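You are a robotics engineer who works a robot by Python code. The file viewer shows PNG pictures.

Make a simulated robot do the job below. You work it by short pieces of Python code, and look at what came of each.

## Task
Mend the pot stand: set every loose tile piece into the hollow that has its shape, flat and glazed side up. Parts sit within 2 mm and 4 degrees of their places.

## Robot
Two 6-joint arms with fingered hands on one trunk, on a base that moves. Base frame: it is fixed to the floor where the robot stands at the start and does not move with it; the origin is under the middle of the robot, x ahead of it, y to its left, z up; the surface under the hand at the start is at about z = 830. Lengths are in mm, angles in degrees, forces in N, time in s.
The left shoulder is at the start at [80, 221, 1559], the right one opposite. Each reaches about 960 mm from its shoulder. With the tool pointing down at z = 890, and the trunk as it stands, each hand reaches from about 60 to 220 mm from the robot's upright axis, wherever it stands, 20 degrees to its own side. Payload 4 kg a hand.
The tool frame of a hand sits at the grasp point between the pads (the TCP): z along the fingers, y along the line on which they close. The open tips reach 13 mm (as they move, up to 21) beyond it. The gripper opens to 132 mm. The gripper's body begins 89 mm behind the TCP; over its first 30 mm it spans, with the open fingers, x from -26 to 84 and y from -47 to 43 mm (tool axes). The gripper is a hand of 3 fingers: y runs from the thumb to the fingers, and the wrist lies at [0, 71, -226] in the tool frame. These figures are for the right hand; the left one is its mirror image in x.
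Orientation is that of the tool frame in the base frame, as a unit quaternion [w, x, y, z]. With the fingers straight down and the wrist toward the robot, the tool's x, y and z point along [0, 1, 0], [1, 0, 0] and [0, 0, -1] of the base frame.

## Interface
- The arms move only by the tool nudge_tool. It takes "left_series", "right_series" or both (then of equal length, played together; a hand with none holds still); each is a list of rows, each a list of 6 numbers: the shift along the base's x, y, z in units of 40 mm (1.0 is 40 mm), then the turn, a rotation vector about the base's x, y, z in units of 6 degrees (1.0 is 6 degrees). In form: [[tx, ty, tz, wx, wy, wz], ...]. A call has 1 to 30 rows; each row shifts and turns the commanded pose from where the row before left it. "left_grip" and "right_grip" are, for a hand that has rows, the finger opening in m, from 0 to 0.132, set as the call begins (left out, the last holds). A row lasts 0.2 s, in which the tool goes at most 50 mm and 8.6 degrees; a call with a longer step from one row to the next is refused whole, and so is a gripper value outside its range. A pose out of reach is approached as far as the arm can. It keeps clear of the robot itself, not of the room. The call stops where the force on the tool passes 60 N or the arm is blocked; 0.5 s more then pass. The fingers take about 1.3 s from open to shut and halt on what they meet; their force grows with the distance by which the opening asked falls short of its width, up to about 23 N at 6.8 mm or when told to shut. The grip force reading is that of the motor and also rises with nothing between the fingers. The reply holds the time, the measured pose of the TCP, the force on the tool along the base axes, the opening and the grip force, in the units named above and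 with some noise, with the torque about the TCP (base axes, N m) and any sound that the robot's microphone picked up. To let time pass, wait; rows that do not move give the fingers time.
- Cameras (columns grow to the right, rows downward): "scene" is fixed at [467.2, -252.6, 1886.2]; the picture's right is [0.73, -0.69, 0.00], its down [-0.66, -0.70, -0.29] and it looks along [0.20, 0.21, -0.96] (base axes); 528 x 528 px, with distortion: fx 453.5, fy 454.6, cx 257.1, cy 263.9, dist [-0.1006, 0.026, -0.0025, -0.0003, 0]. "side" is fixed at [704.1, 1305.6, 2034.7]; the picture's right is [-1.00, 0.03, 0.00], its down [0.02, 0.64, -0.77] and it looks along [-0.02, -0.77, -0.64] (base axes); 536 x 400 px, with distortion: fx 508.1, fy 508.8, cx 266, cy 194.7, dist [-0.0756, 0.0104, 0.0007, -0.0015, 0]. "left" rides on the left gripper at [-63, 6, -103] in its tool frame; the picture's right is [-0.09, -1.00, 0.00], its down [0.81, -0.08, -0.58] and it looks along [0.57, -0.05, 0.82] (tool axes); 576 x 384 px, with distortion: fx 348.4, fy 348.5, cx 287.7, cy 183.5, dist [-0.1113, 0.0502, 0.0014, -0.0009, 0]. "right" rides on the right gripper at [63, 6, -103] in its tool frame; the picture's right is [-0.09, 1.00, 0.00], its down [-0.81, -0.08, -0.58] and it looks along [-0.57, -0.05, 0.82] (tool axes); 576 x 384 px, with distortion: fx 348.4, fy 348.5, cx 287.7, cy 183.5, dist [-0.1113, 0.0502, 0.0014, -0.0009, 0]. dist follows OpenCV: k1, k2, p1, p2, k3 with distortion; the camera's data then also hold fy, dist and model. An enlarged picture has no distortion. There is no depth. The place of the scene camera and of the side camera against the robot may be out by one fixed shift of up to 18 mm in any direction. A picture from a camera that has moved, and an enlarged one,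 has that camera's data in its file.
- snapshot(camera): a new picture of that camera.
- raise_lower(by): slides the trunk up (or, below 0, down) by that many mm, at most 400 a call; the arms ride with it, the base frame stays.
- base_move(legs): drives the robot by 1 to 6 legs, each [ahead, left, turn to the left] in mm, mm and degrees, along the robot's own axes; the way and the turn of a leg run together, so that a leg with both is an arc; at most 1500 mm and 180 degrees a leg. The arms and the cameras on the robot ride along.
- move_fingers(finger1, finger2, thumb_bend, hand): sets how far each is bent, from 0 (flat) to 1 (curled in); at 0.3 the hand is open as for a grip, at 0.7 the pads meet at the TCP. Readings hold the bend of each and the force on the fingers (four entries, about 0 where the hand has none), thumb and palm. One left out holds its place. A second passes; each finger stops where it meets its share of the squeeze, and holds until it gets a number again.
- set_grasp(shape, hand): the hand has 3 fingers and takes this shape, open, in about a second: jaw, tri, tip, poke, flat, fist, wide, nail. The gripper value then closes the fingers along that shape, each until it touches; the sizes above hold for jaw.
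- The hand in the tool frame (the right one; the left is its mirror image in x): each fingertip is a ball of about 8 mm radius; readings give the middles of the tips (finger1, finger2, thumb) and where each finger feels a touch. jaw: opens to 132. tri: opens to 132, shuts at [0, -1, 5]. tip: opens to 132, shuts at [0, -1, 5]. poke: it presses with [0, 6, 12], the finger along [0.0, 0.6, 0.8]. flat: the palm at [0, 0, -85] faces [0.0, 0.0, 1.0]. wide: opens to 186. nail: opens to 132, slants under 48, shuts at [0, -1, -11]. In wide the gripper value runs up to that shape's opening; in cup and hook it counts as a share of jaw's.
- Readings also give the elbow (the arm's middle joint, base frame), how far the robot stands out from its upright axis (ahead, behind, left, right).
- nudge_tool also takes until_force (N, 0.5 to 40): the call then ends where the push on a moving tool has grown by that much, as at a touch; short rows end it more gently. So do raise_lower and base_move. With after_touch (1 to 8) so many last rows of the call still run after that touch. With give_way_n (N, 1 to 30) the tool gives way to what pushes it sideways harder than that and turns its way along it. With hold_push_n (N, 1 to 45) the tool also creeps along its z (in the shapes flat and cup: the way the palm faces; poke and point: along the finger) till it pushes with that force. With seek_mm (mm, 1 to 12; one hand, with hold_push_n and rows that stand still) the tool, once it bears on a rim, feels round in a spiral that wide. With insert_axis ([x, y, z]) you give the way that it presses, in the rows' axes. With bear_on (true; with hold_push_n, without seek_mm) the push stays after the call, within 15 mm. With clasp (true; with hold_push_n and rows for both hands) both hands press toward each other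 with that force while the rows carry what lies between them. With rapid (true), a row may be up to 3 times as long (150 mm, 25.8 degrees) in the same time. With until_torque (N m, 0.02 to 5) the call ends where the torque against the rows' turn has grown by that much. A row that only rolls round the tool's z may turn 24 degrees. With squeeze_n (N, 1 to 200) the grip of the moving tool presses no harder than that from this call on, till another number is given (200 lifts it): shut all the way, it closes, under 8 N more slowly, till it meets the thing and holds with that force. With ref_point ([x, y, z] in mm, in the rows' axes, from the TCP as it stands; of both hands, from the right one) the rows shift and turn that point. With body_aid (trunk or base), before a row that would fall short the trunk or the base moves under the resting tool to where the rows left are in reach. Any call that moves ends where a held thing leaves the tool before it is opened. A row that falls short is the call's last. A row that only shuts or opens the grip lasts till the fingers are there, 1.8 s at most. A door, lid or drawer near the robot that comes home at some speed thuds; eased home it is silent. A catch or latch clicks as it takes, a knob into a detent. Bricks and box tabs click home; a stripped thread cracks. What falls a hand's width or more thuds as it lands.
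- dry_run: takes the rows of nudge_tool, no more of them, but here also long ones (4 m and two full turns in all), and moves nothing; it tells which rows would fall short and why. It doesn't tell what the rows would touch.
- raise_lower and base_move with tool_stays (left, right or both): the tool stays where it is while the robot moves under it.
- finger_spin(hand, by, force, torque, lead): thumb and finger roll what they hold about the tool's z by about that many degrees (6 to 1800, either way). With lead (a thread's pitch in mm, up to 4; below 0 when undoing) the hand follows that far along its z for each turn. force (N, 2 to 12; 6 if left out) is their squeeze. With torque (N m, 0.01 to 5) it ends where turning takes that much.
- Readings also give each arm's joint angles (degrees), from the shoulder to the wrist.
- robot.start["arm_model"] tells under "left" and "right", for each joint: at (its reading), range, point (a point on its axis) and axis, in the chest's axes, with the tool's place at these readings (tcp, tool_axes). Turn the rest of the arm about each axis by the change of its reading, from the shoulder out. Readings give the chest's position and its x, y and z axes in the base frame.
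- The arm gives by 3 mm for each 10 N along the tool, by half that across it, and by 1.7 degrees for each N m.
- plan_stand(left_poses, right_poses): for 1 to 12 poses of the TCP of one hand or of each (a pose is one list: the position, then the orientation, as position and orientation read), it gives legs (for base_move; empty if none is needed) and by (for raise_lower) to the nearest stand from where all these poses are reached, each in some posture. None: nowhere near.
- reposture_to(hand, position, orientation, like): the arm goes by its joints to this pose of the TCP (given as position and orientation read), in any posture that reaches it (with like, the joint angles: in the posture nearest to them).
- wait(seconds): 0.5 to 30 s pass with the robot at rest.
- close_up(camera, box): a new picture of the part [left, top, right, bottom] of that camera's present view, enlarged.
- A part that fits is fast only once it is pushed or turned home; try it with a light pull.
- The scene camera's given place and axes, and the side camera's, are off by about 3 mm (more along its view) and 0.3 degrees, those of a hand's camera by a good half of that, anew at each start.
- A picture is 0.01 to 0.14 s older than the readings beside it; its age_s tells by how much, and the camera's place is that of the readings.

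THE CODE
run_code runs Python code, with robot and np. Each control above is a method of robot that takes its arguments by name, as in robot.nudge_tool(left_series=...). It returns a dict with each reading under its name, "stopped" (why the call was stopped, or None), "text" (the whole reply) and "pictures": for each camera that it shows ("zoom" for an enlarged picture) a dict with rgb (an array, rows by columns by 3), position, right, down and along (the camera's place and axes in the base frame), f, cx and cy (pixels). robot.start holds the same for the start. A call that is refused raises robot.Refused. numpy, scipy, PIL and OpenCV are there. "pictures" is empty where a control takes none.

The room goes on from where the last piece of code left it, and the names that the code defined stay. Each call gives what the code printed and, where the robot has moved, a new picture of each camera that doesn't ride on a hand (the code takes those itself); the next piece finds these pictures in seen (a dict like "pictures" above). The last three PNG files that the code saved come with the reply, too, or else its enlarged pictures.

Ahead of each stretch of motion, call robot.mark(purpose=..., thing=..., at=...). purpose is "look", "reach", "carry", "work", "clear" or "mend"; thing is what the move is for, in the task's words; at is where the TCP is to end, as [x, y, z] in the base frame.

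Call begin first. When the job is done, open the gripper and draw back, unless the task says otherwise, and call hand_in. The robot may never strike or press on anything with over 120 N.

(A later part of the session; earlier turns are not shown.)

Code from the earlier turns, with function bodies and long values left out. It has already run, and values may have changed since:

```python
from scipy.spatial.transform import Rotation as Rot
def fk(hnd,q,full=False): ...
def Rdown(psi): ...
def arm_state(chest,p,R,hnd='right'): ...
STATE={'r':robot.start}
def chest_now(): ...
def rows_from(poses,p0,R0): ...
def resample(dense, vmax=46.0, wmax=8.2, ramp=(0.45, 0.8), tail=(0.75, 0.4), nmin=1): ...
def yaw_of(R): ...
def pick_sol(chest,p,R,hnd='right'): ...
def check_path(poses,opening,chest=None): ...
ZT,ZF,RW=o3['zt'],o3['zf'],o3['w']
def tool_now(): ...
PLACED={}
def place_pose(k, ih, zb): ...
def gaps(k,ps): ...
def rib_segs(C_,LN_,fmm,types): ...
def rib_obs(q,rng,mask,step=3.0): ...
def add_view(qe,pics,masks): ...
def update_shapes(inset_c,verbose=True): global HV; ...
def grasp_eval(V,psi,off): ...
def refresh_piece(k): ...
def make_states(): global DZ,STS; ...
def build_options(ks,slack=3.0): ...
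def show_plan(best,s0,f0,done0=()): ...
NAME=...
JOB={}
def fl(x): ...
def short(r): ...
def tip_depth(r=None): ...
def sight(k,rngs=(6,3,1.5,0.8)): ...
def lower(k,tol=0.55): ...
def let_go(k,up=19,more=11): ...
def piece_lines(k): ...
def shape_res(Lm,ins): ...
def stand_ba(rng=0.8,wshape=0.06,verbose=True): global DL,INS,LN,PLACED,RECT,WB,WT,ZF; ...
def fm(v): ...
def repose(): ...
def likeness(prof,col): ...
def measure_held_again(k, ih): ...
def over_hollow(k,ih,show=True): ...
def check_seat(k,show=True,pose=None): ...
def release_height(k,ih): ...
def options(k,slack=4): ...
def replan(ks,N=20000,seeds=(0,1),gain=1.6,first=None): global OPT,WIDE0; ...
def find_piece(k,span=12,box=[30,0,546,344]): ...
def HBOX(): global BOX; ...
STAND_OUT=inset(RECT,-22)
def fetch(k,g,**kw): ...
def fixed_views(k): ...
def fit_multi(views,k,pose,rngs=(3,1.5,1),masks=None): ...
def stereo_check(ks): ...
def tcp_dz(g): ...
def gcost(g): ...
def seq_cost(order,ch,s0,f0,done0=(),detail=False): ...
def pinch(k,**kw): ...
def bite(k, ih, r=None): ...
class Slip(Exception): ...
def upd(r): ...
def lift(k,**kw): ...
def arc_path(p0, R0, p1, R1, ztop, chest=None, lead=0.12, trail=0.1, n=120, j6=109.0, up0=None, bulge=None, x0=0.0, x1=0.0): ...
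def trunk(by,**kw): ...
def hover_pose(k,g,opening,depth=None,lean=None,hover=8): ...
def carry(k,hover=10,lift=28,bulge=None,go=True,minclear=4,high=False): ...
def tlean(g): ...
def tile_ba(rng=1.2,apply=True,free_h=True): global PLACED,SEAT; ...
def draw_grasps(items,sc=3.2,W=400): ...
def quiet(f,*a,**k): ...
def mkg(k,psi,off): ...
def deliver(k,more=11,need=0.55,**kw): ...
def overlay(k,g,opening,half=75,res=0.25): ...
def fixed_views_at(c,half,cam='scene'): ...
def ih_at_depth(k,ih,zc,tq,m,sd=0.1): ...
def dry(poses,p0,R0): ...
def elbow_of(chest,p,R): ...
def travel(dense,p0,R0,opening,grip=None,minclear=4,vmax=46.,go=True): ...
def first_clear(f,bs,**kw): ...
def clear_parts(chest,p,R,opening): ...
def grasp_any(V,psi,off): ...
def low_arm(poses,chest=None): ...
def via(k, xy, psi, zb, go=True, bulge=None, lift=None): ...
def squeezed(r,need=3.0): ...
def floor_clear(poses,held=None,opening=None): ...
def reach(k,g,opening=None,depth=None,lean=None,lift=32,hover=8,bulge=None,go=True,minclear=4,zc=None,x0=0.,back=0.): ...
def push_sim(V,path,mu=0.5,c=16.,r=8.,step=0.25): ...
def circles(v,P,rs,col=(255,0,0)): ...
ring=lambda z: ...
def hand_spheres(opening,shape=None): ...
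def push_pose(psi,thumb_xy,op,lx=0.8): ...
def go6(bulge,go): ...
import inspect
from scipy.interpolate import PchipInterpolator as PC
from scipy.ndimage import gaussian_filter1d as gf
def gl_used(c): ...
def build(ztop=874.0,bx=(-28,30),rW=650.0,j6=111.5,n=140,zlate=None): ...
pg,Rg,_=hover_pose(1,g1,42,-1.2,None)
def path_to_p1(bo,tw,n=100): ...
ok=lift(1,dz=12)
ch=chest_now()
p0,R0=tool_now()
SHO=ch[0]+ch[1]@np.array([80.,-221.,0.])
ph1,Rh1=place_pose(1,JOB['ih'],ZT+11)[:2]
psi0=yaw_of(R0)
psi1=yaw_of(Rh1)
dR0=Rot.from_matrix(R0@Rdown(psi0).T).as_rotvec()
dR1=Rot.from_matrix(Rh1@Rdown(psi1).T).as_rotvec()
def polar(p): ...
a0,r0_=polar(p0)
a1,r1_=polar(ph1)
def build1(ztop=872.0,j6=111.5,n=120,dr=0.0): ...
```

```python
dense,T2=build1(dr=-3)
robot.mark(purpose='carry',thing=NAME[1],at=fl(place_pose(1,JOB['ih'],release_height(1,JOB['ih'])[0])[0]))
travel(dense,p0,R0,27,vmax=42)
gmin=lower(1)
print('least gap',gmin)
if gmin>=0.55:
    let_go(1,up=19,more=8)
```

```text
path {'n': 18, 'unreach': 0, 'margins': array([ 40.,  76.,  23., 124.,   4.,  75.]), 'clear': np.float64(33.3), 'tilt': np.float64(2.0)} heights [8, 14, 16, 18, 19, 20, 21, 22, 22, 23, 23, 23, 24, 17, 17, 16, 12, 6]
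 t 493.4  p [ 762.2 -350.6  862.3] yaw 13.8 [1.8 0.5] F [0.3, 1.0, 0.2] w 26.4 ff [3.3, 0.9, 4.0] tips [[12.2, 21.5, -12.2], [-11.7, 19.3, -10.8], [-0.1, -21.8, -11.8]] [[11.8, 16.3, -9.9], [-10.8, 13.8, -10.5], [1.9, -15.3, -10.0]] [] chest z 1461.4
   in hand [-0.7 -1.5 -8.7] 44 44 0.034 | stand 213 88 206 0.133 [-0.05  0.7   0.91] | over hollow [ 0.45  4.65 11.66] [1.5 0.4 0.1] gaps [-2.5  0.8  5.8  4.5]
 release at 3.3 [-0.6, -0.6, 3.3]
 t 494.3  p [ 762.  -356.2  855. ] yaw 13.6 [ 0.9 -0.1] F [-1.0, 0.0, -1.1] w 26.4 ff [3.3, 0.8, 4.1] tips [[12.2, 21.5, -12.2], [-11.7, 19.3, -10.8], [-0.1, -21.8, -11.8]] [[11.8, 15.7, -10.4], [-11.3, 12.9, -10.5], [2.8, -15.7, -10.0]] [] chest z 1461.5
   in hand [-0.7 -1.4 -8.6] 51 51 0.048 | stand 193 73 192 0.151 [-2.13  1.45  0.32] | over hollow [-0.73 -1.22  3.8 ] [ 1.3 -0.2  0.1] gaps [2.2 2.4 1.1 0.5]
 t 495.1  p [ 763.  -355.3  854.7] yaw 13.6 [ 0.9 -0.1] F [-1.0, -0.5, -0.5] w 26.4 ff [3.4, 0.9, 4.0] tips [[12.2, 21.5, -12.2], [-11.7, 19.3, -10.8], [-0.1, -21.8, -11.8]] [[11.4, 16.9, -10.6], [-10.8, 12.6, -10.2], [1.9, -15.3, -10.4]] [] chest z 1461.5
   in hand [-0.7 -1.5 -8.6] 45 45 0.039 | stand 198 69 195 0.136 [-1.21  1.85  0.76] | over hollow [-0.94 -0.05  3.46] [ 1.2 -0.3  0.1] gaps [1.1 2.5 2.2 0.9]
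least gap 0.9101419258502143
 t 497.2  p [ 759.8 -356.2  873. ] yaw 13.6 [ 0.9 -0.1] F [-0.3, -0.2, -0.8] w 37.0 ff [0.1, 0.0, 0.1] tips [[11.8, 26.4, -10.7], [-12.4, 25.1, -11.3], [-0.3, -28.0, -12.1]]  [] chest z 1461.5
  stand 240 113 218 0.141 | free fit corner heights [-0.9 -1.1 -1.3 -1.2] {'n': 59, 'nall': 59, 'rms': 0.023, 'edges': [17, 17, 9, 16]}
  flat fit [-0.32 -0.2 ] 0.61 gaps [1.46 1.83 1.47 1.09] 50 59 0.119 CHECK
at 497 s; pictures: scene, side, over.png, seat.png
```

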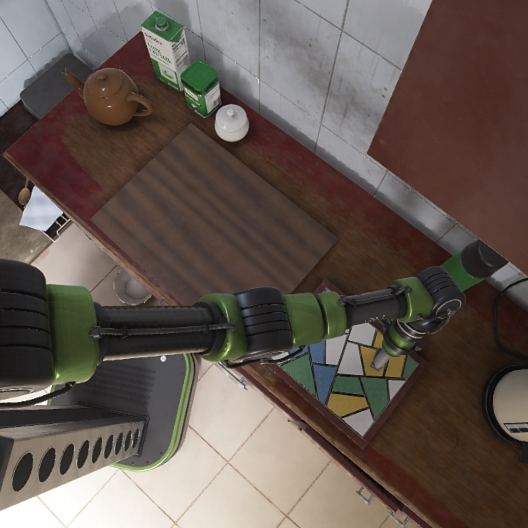

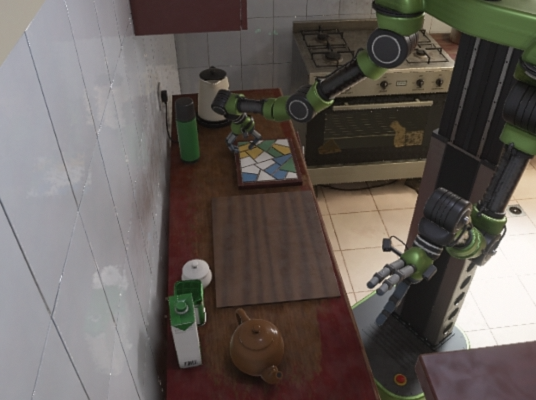

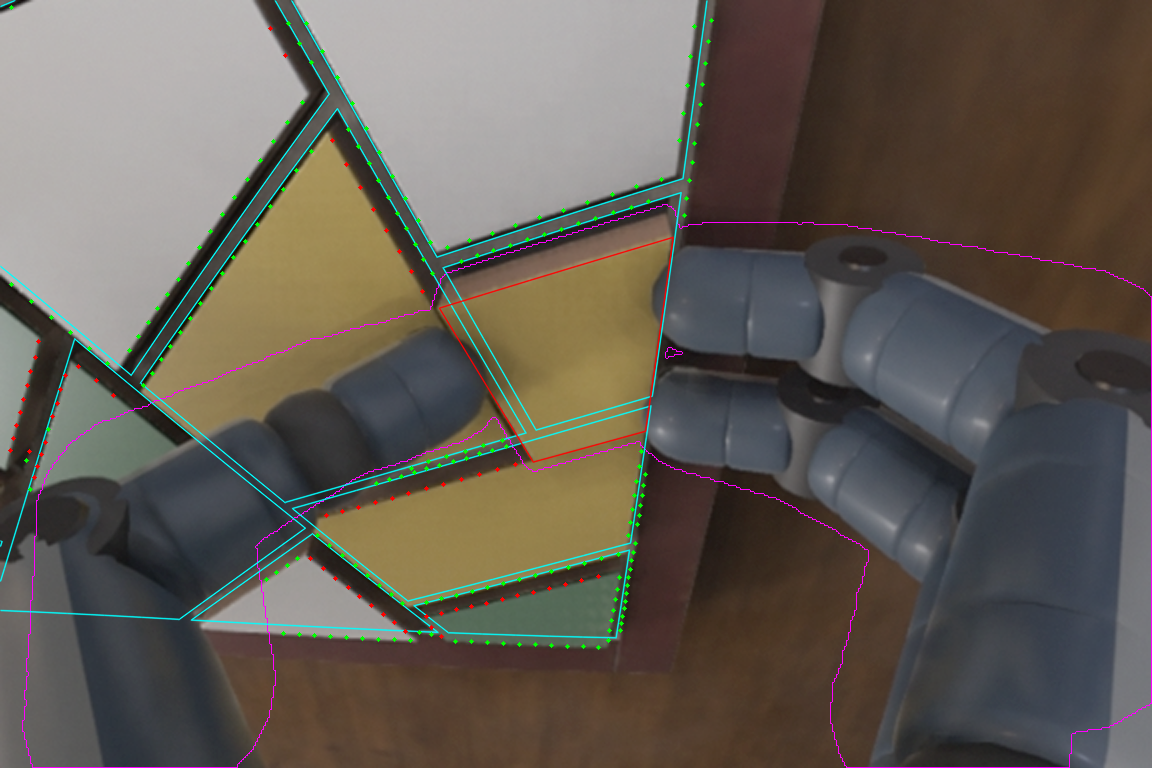

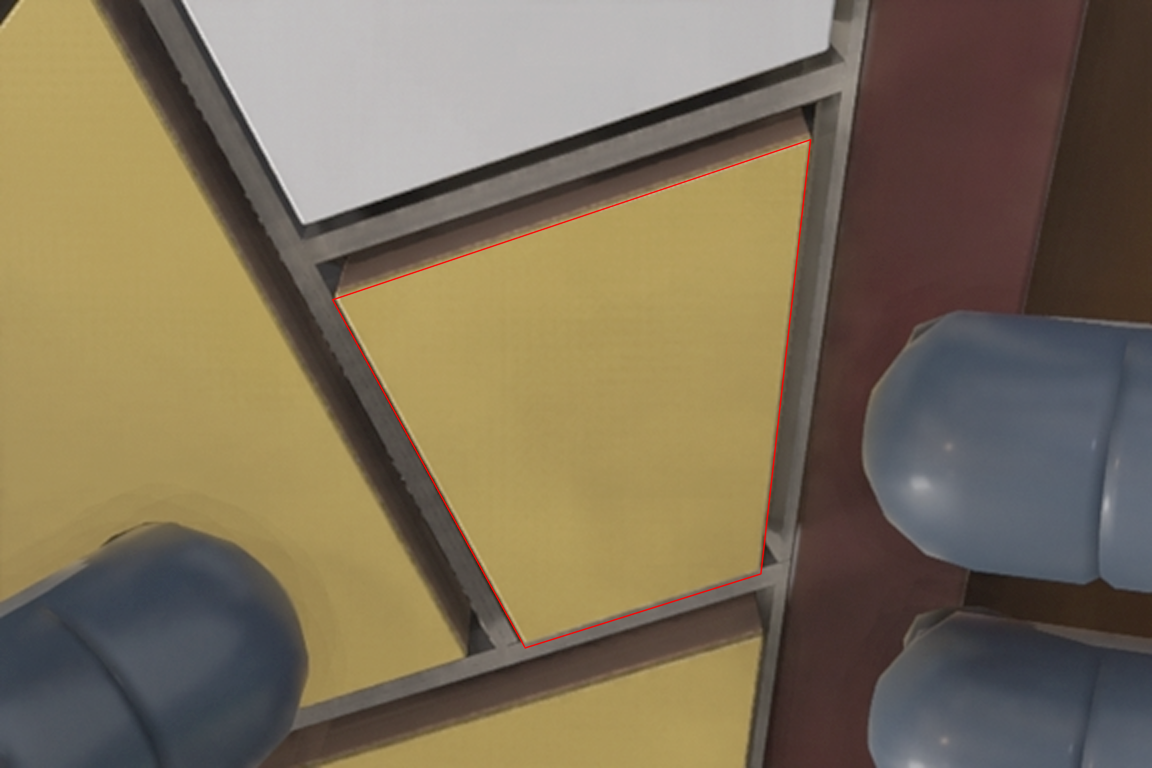

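```python
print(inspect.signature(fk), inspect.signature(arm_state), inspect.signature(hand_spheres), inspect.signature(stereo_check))
ch=chest_now(); p0,R0=tool_now()
x_=arm_state(ch,p0,R0) if True else None
print(type(x_), [type(a).__name__+str(getattr(a,'shape','')) for a in x_] if isinstance(x_,(tuple,list)) else x_)
print(x_)
print(STATE['r']['right_elbow'] if 'right_elbow' in STATE['r'] else [k for k in STATE['r'] if 'elbow' in k])
print(np.round(STAND_OUT,0))
```

```text
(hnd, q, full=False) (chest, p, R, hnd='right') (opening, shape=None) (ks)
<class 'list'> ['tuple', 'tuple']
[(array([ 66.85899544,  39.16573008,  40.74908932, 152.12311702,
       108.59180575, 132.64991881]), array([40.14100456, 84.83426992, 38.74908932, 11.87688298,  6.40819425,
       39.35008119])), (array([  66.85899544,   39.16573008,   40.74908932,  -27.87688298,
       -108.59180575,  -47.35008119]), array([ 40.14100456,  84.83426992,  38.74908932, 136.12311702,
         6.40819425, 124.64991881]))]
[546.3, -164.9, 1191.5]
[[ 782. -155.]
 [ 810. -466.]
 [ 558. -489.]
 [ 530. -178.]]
at 497 s; pictures: none, as the robot has not moved
```

```python
q,m=pick_sol(ch,p0,R0)
x_=fk('right',q,True); print([np.round(np.array(a),0) if np.array(a,dtype=object).ndim<3 else np.array(a).shape for a in x_][:4] if not isinstance(x_,dict) else x_.keys())
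```

```text
[array([ 247., -740., -589.]), array([[ 0.,  1.,  0.],
       [ 1., -0.,  0.],
       [ 0.,  0., -1.]]), array([[  74., -221.,  104.],
       [  74., -221.,    0.],
       [ 180., -466., -266.],
       [ 220., -559., -322.],
       [ 310., -769., -363.],
       [ 269., -752., -417.]]), array([[ 0.,  0., -1.],
       [-1., -0., -0.],
       [-1., -0., -0.],
       [ 0., -1., -0.],
       [-1., -0.,  0.],
       [-1.,  0., -1.]])]
at 497 s; pictures: none, as the robot has not moved
```

```python
cams_=[np.array([467.2,-252.6,1886.2]),np.array([704.1,1305.6,2034.7])]
ctr=STAND_OUT.mean(0); inner=ctr+(STAND_OUT-ctr)*0.88
tg=np.array([np.r_[(inner[0]*(1-a)+inner[1]*a)*(1-b)+(inner[3]*(1-a)+inner[2]*a)*b,854] for a in np.linspace(0,1,6) for b in np.linspace(0,1,6)])
def hide_margin(p,R):
    q,m=pick_sol(ch,p,R)
    if q is None or m.min()<5: return None
    J_=fk('right',q,True)[2]@ch[1].T+ch[0]
    pts=[];rad=[]
    for a,b,rr in ((J_[1],J_[2],62),(J_[2],J_[4],52),(J_[4],J_[5],48),(J_[5],p-R[:,2]*90,55)):
        for s in np.linspace(0,1,6): pts.append(a+(b-a)*s); rad.append(rr)
    for v,rr in (((0,70,-20),28),((0,-70,-20),20),((72,6,-110),22),((0,60,-60),28),((0,-60,-60),20)): pts.append(p+R@np.array(v)); rad.append(rr)
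    pts=np.array(pts); rad=np.array(rad); out_=[]
    for c_ in cams_:
        u=tg-c_; u/=np.linalg.norm(u,axis=1)[:,None]; w=pts-c_
        d_=np.sqrt(np.maximum((w**2).sum(1)[:,None]-(w@u.T)**2,0))-rad[:,None]; out_.append(d_.min())
    return out_,q
res=[]
for x in range(400,800,40):
  for y in range(-560,240,40):
    for z in (930,980):
      for psi in (14,35,55,75):
        p=np.array([x,y,z],float); h=hide_margin(p,Rdown(psi))
        if h is None or min(h[0])<0: continue
        res.append((np.linalg.norm(p-p0)+2.5*abs(psi-14),p,psi,np.round(h[0]),np.round(h[1])))
res.sort(key=lambda a:a[0])
for a in res[:12]: print(a, check_path([(a[1],Rdown(a[2]))],120)['clear'])
```

```text
(np.float64(349.26246262056804), array([ 440., -480.,  930.]), 14, array([ 9., 74.]), array([ 102.,   14.,   90.,  -42., -107.,  -92.])) 237.8
(np.float64(401.76246262056804), array([ 440., -480.,  930.]), 35, array([ 1., 73.]), array([ 102.,   10.,   95.,  -39.,  -95., -108.])) 238.3
(np.float64(405.07892959534297), array([ 480., -560.,  930.]), 35, array([ 5., 86.]), array([ 101.,   24.,   75.,  -39.,  -90., -104.])) 238.4
(np.float64(413.40893837079375), array([ 440., -480.,  980.]), 35, array([  5., 105.]), array([ 102.,   12.,  102.,  -40., -101., -114.])) 209.9
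(np.float64(416.6193425166363), array([ 480., -560.,  980.]), 35, array([  4., 126.]), array([ 101.,   25.,   82.,  -40.,  -96., -109.])) 198.0
(np.float64(418.08729997190954), array([ 400., -360.,  930.]), 35, array([24., 92.]), array([ 100.,   -9.,  117.,  -40.,  -98., -108.])) 255.8
(np.float64(419.7213417062417), array([ 400., -320.,  930.]), 35, array([21., 89.]), array([  96.,  -14.,  122.,  -41., -100., -105.])) 251.3
(np.float64(425.6607612119925), array([ 400., -280.,  930.]), 35, array([18., 86.]), array([  92.,  -20.,  126.,  -41., -102., -101.])) 246.7
(np.float64(429.22943593632374), array([ 400., -360.,  980.]), 35, array([ 19., 104.]), array([ 100.,   -6.,  123.,  -41., -105., -114.])) 227.1
(np.float64(430.81535496815627), array([ 400., -320.,  980.]), 35, array([ 16., 101.]), array([  96.,  -12.,  128.,  -42., -107., -111.])) 223.0
(np.float64(431.7098838178259), array([ 440., -400.,  930.]), 55, array([ 2., 73.]), array([  98.,   -4.,  112.,  -35.,  -88., -122.])) 239.0
(np.float64(435.70541960167407), array([ 400., -240.,  930.]), 35, array([15., 82.]), array([  86.,  -25.,  130.,  -41., -104.,  -96.])) 241.8
at 497 s; pictures: none, as the robot has not moved
```

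```python
pe=np.array([425.,-440.,945.]); Re=Rdown(26)
print(hide_margin(pe,Re))
def back_path(n=80,lean=0):
    Rd=Rot.from_matrix(Re@R0.T).as_rotvec(); out_=[]
    zF=PC([0,0.15,0.4,1],[p0[2],p0[2]+22,p0[2]+42,pe[2]])
    for s in np.linspace(0,1,n):
        xy=(p0+(pe-p0)*s**1.15)[:2]+np.array([0,-38.])*np.sin(np.pi*s**0.8)
        out_.append((np.r_[xy,float(zF(s))],Rot.from_rotvec(Rd*min(1,s*2.2)).as_matrix()@R0))
    return out_
dn=back_path()
print([(lambda q: None if q is None else '%d/%d/%d/%d'%(q[0],q[1],q[2],q[4]))(pick_sol(ch,p,R)[0]) for p,R in dn[::6]])
try: travel(dn,p0,R0,100,grip=37,go=False)
except AssertionError as e: print('no',str(e)[:300])
```

```text
([np.float64(-1.3886086963644004), np.float64(80.03345499605587)], array([ 101.30959764,    5.92899526,  103.37122656,  -41.45512422,
       -103.58052301, -103.78401496]))
['66/39/40/-108', '69/36/47/-110', '71/33/54/-111', '73/30/60/-111', '75/27/66/-111', '77/24/71/-110', '80/21/77/-109', '82/19/81/-109', '85/16/85/-108', '87/14/89/-108', '90/12/93/-107', '93/10/97/-106', '97/8/100/-105', '100/6/102/-103']
 path {'n': 10, 'unreach': 0, 'margins': array([  6.,  72.,  43., 122.,   4.,  68.]), 'clear': np.float64(72.4), 'tilt': np.float64(0.9)} heights [27, 40, 51, 60, 67, 75, 88, 93, 97, 98]
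at 497 s; pictures: scene, side
```

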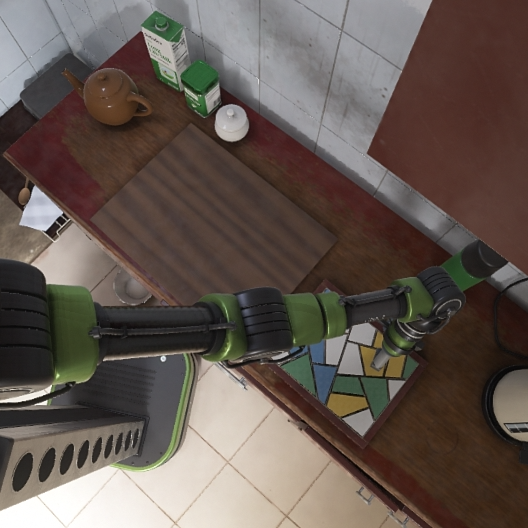

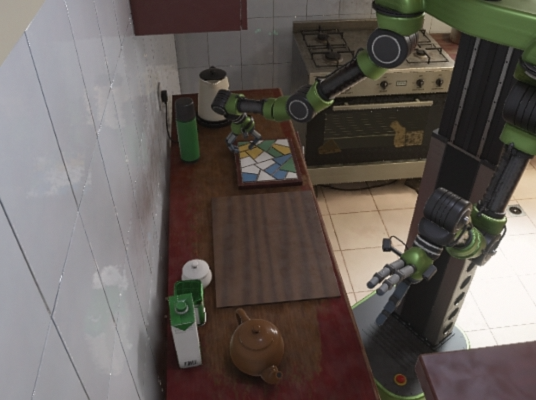

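```python
pe=np.array([415.,-435.,942.]); Re=Rdown(26); print(hide_margin(pe,Re))
dn=back_path()
robot.mark(purpose='clear',thing='pot stand',at=fl(pe))
ps_=resample(dn,vmax=44,tail=(0.7,0.3)); rows=rows_from(ps_,p0,R0)
dr=robot.dry_run(right_series=rows); assert 'every row is in reach' in dr['text'], dr['text']
print(len(rows),[np.round(p) for p,R in ps_])
r=upd(robot.nudge_tool(right_series=rows[:3])); short(r)
passpic=robot.snapshot(camera='right')['pictures']['right']
r=upd(robot.nudge_tool(right_series=rows[3:],right_grip=0.12)); short(r)
from PIL import Image
Image.fromarray(passpic['rgb']).resize((1152,768),Image.LANCZOS).save('pass.png')
```

```text
None
11 [array([ 751., -368.,  880.]), array([ 727., -385.,  893.]), array([ 692., -403.,  903.]), array([ 655., -417.,  912.]), array([ 616., -426.,  918.]), array([ 576., -432.,  925.]), array([ 536., -435.,  930.]), array([ 496., -436.,  935.]), array([ 455., -435.,  939.]), array([ 427., -435.,  941.]), array([ 415., -435.,  942.])]
 t 498.4  p [ 690.5 -404.4  904.7] yaw 20.4 [0.3 0.1] F [0.5, 0.0, 1.2] w 37.0 ff [0.1, 0.0, 0.1] tips [[11.8, 26.4, -10.7], [-12.4, 25.1, -11.3], [-0.3, -28.0, -12.1]]  [] chest z 1461.5
 t 501.2  p [ 415.4 -434.8  944.7] yaw 25.6 [-0.2 -0. ] F [0.2, 0.5, 0.3] w 119.5 ff [0.1, 0.1, 0.0] tips [[12.3, 67.9, 4.2], [-12.4, 67.9, 5.2], [0.0, -68.8, 4.3]]  [] chest z 1461.5
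at 501 s; pictures: scene, side, pass.png
```

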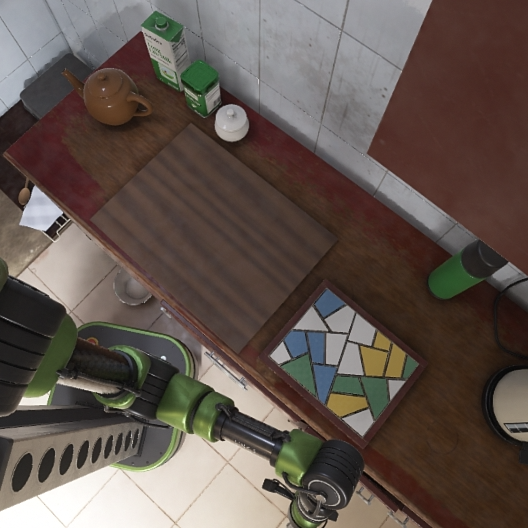

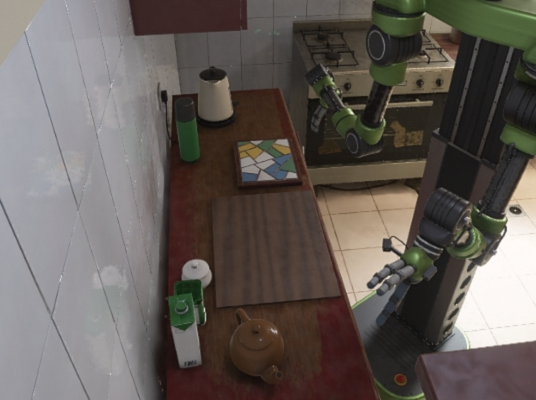

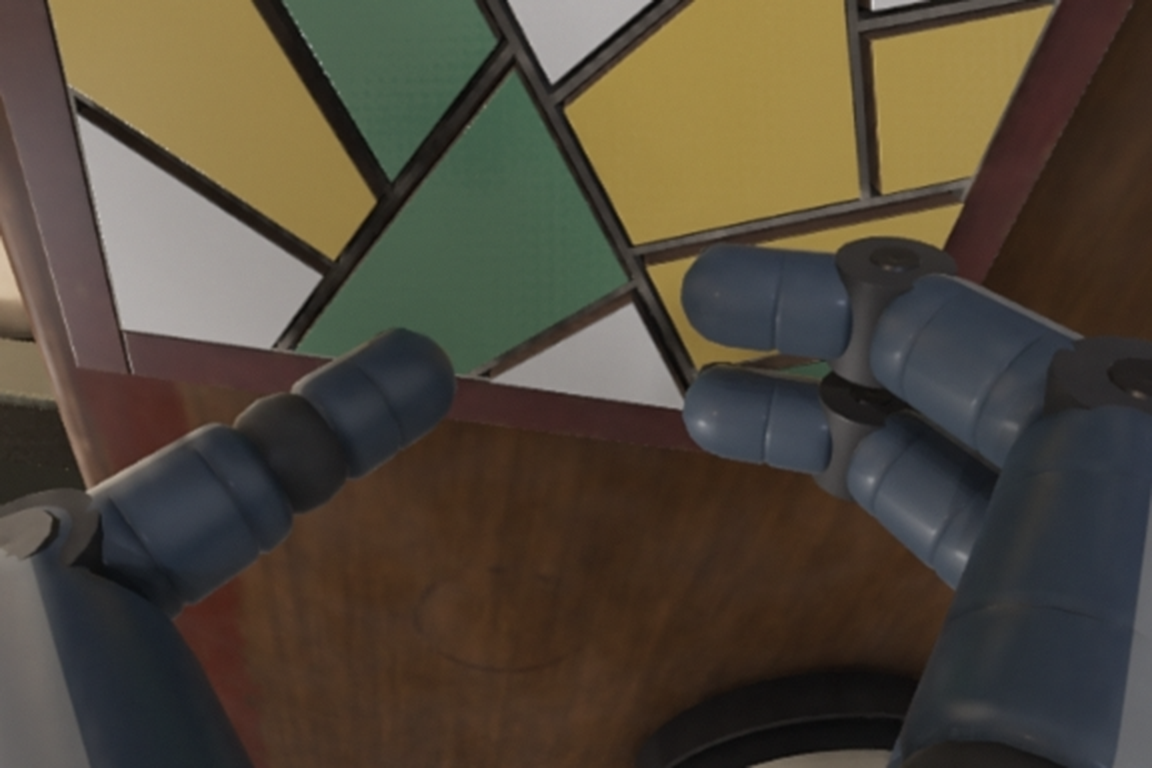

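```python
print(sorted(PLACED.keys()))
out=stereo_check(list(range(20)))
z1=robot.close_up(camera='scene',box=[255,270,435,450])['pictures']['zoom']['rgb']
z2=robot.close_up(camera='side',box=[222,125,318,197])['pictures']['zoom']['rgb']
Image.fromarray(z1).resize((1056,1056),Image.LANCZOS).save('final_scene.png')
Image.fromarray(z2).resize((1072,804),Image.LANCZOS).save('final_side.png')
a_=robot.start['pictures']['scene']['rgb']; b_=robot.snapshot(camera='scene')['pictures']['scene']['rgb']
Image.fromarray(np.hstack([a_,b_])).resize((1584,792),Image.LANCZOS).save('before_after.png')
```

```text
[0, 1, 2, 3, 4, 5, 6, 7, 8, 9, 10, 11, 12, 13, 14, 15, 16, 17, 18, 19]
0 offset [-0.23  0.31] yaw -0.1 corner heights [ 0.7  0.3 -0.2  0.1] [[31, 26, 19, 25], [31, 26, 19, 25]]
1 offset [-0.45  0.24] yaw 0.4 corner heights [0.9 0.8 0.1 0.1] [[17, 16, 9, 16], [17, 17, 9, 16]]
2 offset [0.13 0.7 ] yaw -0.2 corner heights [0.8 0.8 0.5 0.1] [[35, 10, 32, 28], [35, 10, 32, 28]]
3 offset [-0.25 -0.03] yaw 0.2 corner heights [0.1 0.5 0.8 0.3] [[11, 32, 18, 32], [11, 32, 18, 32]]
4 offset [0.21 0.16] yaw -0.5 corner heights [0.3 0.5 1.  0.2] [[7, 36, 25, 40], [7, 36, 21, 40]]
5 offset [ 0.37 -0.6 ] yaw 0.4 corner heights [ 0.4 -0.   0.2  0.5] [[25, 29, 17, 22], [25, 29, 17, 22]]
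6 offset [-0.39 -0.44] yaw -1.1 corner heights [ 0.5  0.5 -0.2  0.3] [[24, 13, 19, 4], [24, 13, 19, 4]]
7 offset [-0.02  0.35] yaw 0.3 corner heights [1.  0.3 0.7 1.2] [[18, 34, 16, 22], [18, 34, 16, 22]]
8 offset [ 0.19 -0.32] yaw -0.2 corner heights [0.1 0.4 0.7 0.4 0.2] [[17, 15, 30, 10, 24], [17, 15, 30, 10, 24]]
9 offset [-0.85  0.49] yaw 0.6 corner heights [0.3 0.  0.5] [[33, 39, 33], [33, 39, 33]]
10 offset [0.43 0.66] yaw 0.1 corner heights [0.3 0.1 0.3 0.9] [[24, 21, 46, 27], [23, 21, 46, 27]]
11 offset [ 0.5  -0.04] yaw -0.1 corner heights [-0.1  0.7  0.7 -0.1] [[16, 37, 16, 26], [12, 37, 16, 26]]
12 offset [-0.13 -0.25] yaw 0.7 corner heights [1.2 0.9 0.1] [[32, 46, 49], [32, 45, 35]]
13 offset [-0.42 -0.09] yaw 0.6 corner heights [-0.1  0.2  0.6  0.5  0.2] [[17, 2, 11, 14, 20], [17, 21, 11, 14, 20]]
14 offset [-0.23  0.52] yaw 0.3 corner heights [0.3 0.2 0.6 1. ] [[26, 16, 32, 31], [26, 16, 32, 30]]
15 offset [0.18 0.14] yaw 0.4 corner heights [0.6 1.  1.3 0.9 0.7] [[16, 13, 36, 8, 32], [16, 13, 36, 6, 32]]
16 offset [0.64 0.34] yaw 0.0 corner heights [0.2 0.9 0.6 0.3] [[27, 30, 13, 18], [27, 30, 13, 18]]
17 offset [0.23 0.41] yaw 0.2 corner heights [0.5 0.6 0.2 0.3] [[32, 22, 34, 11], [32, 22, 34, 11]]
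18 offset [-0.93 -0.44] yaw -0.3 corner heights [1.3 0.5 0.6] [[18, 27, 21], [18, 27, 21]]
19 offset [ 0.39 -0.49] yaw -0.9 corner heights [0.7 0.6 0.3 0.4] [[20, 20, 13, 12], [20, 20, 13, 12]]
at 501 s; pictures: final_scene.png, final_side.png, before_after.png
```

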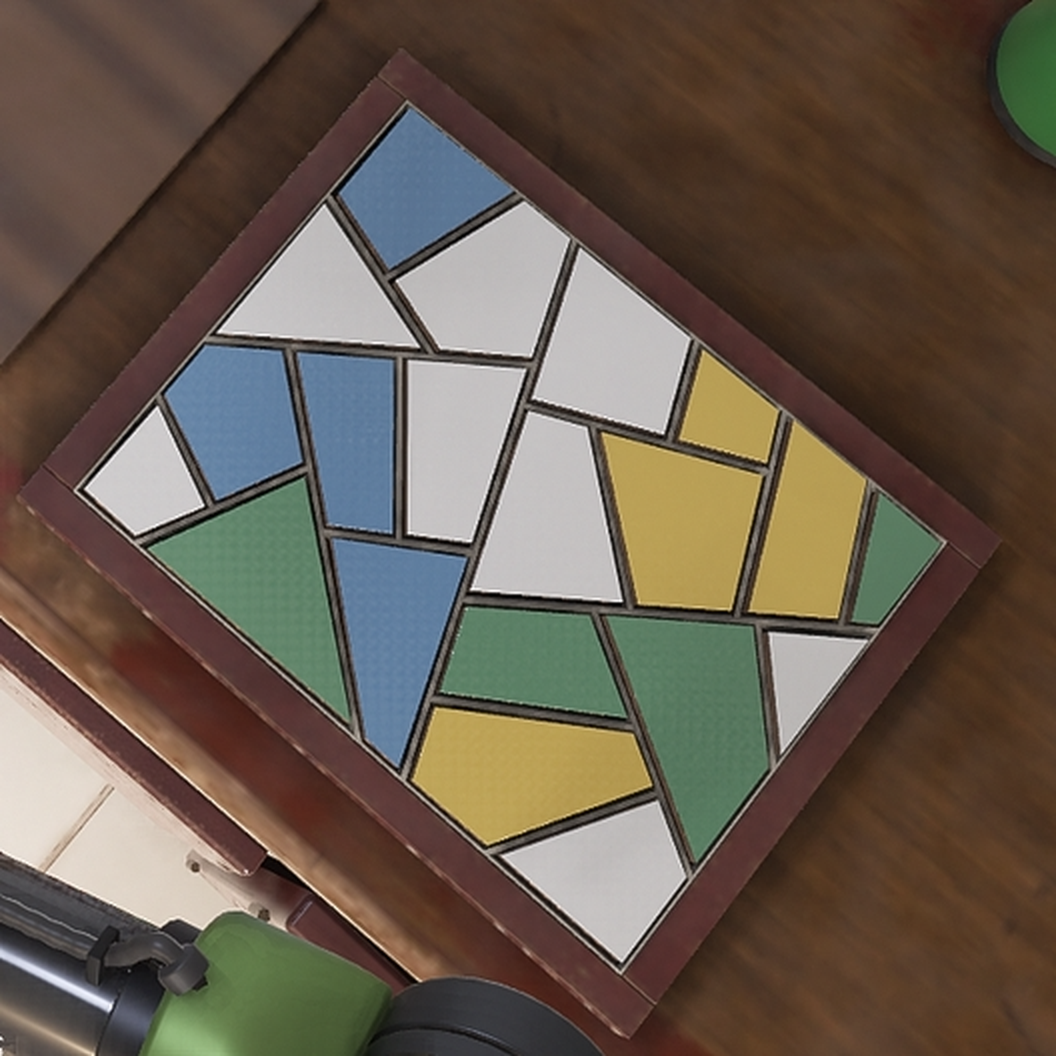

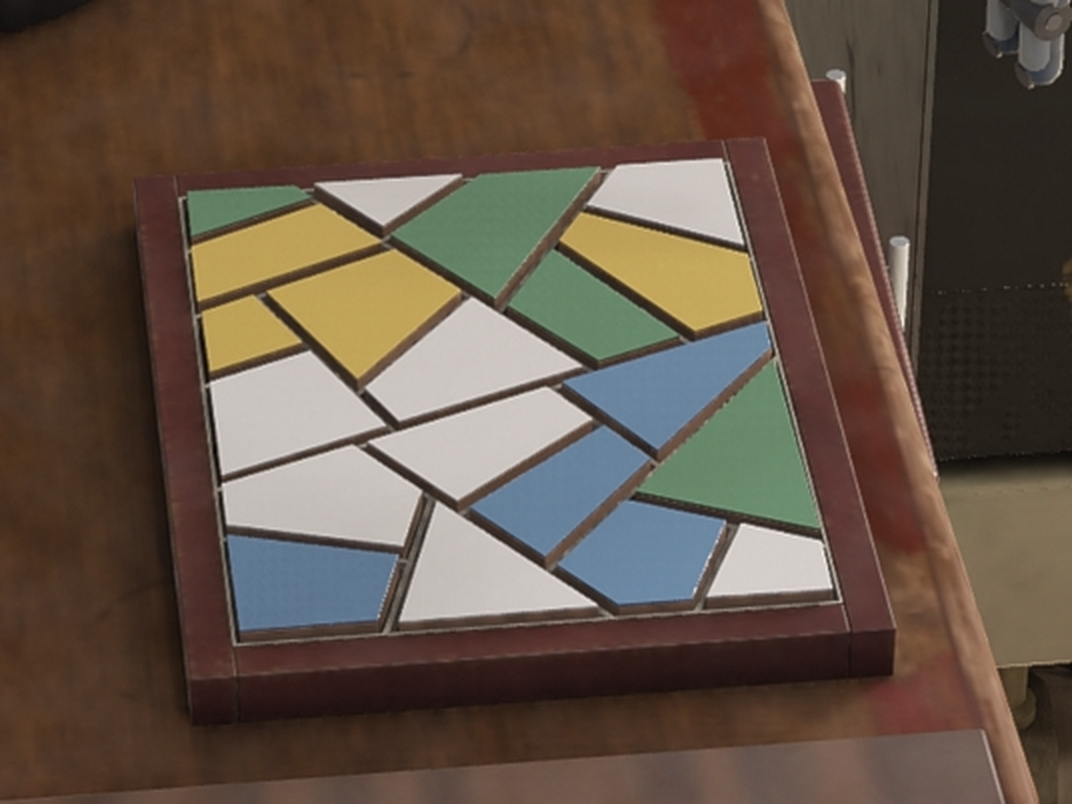

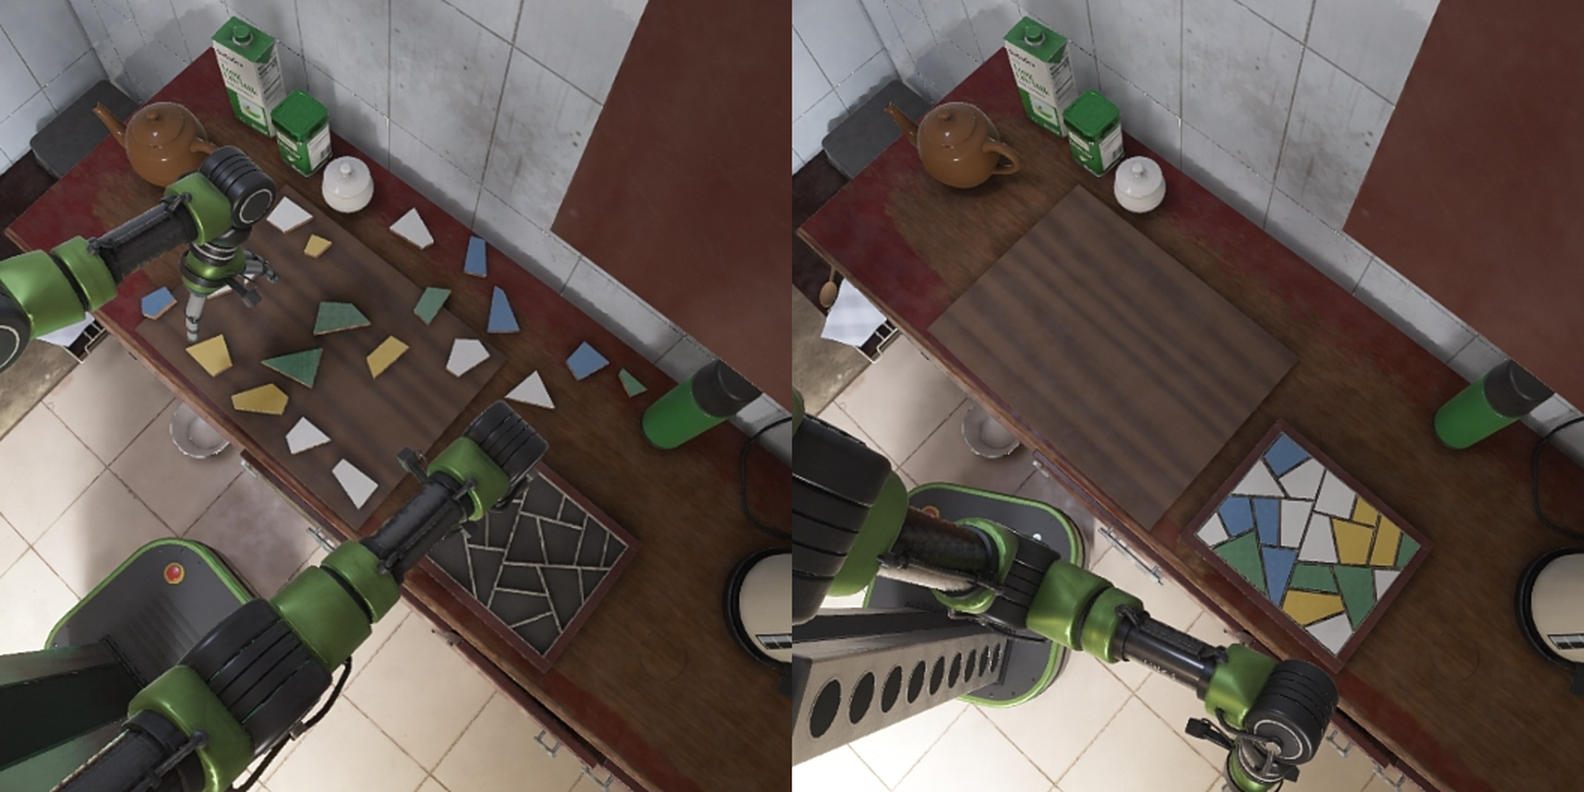

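Request:
hand_in()

```text
Handed in.
```

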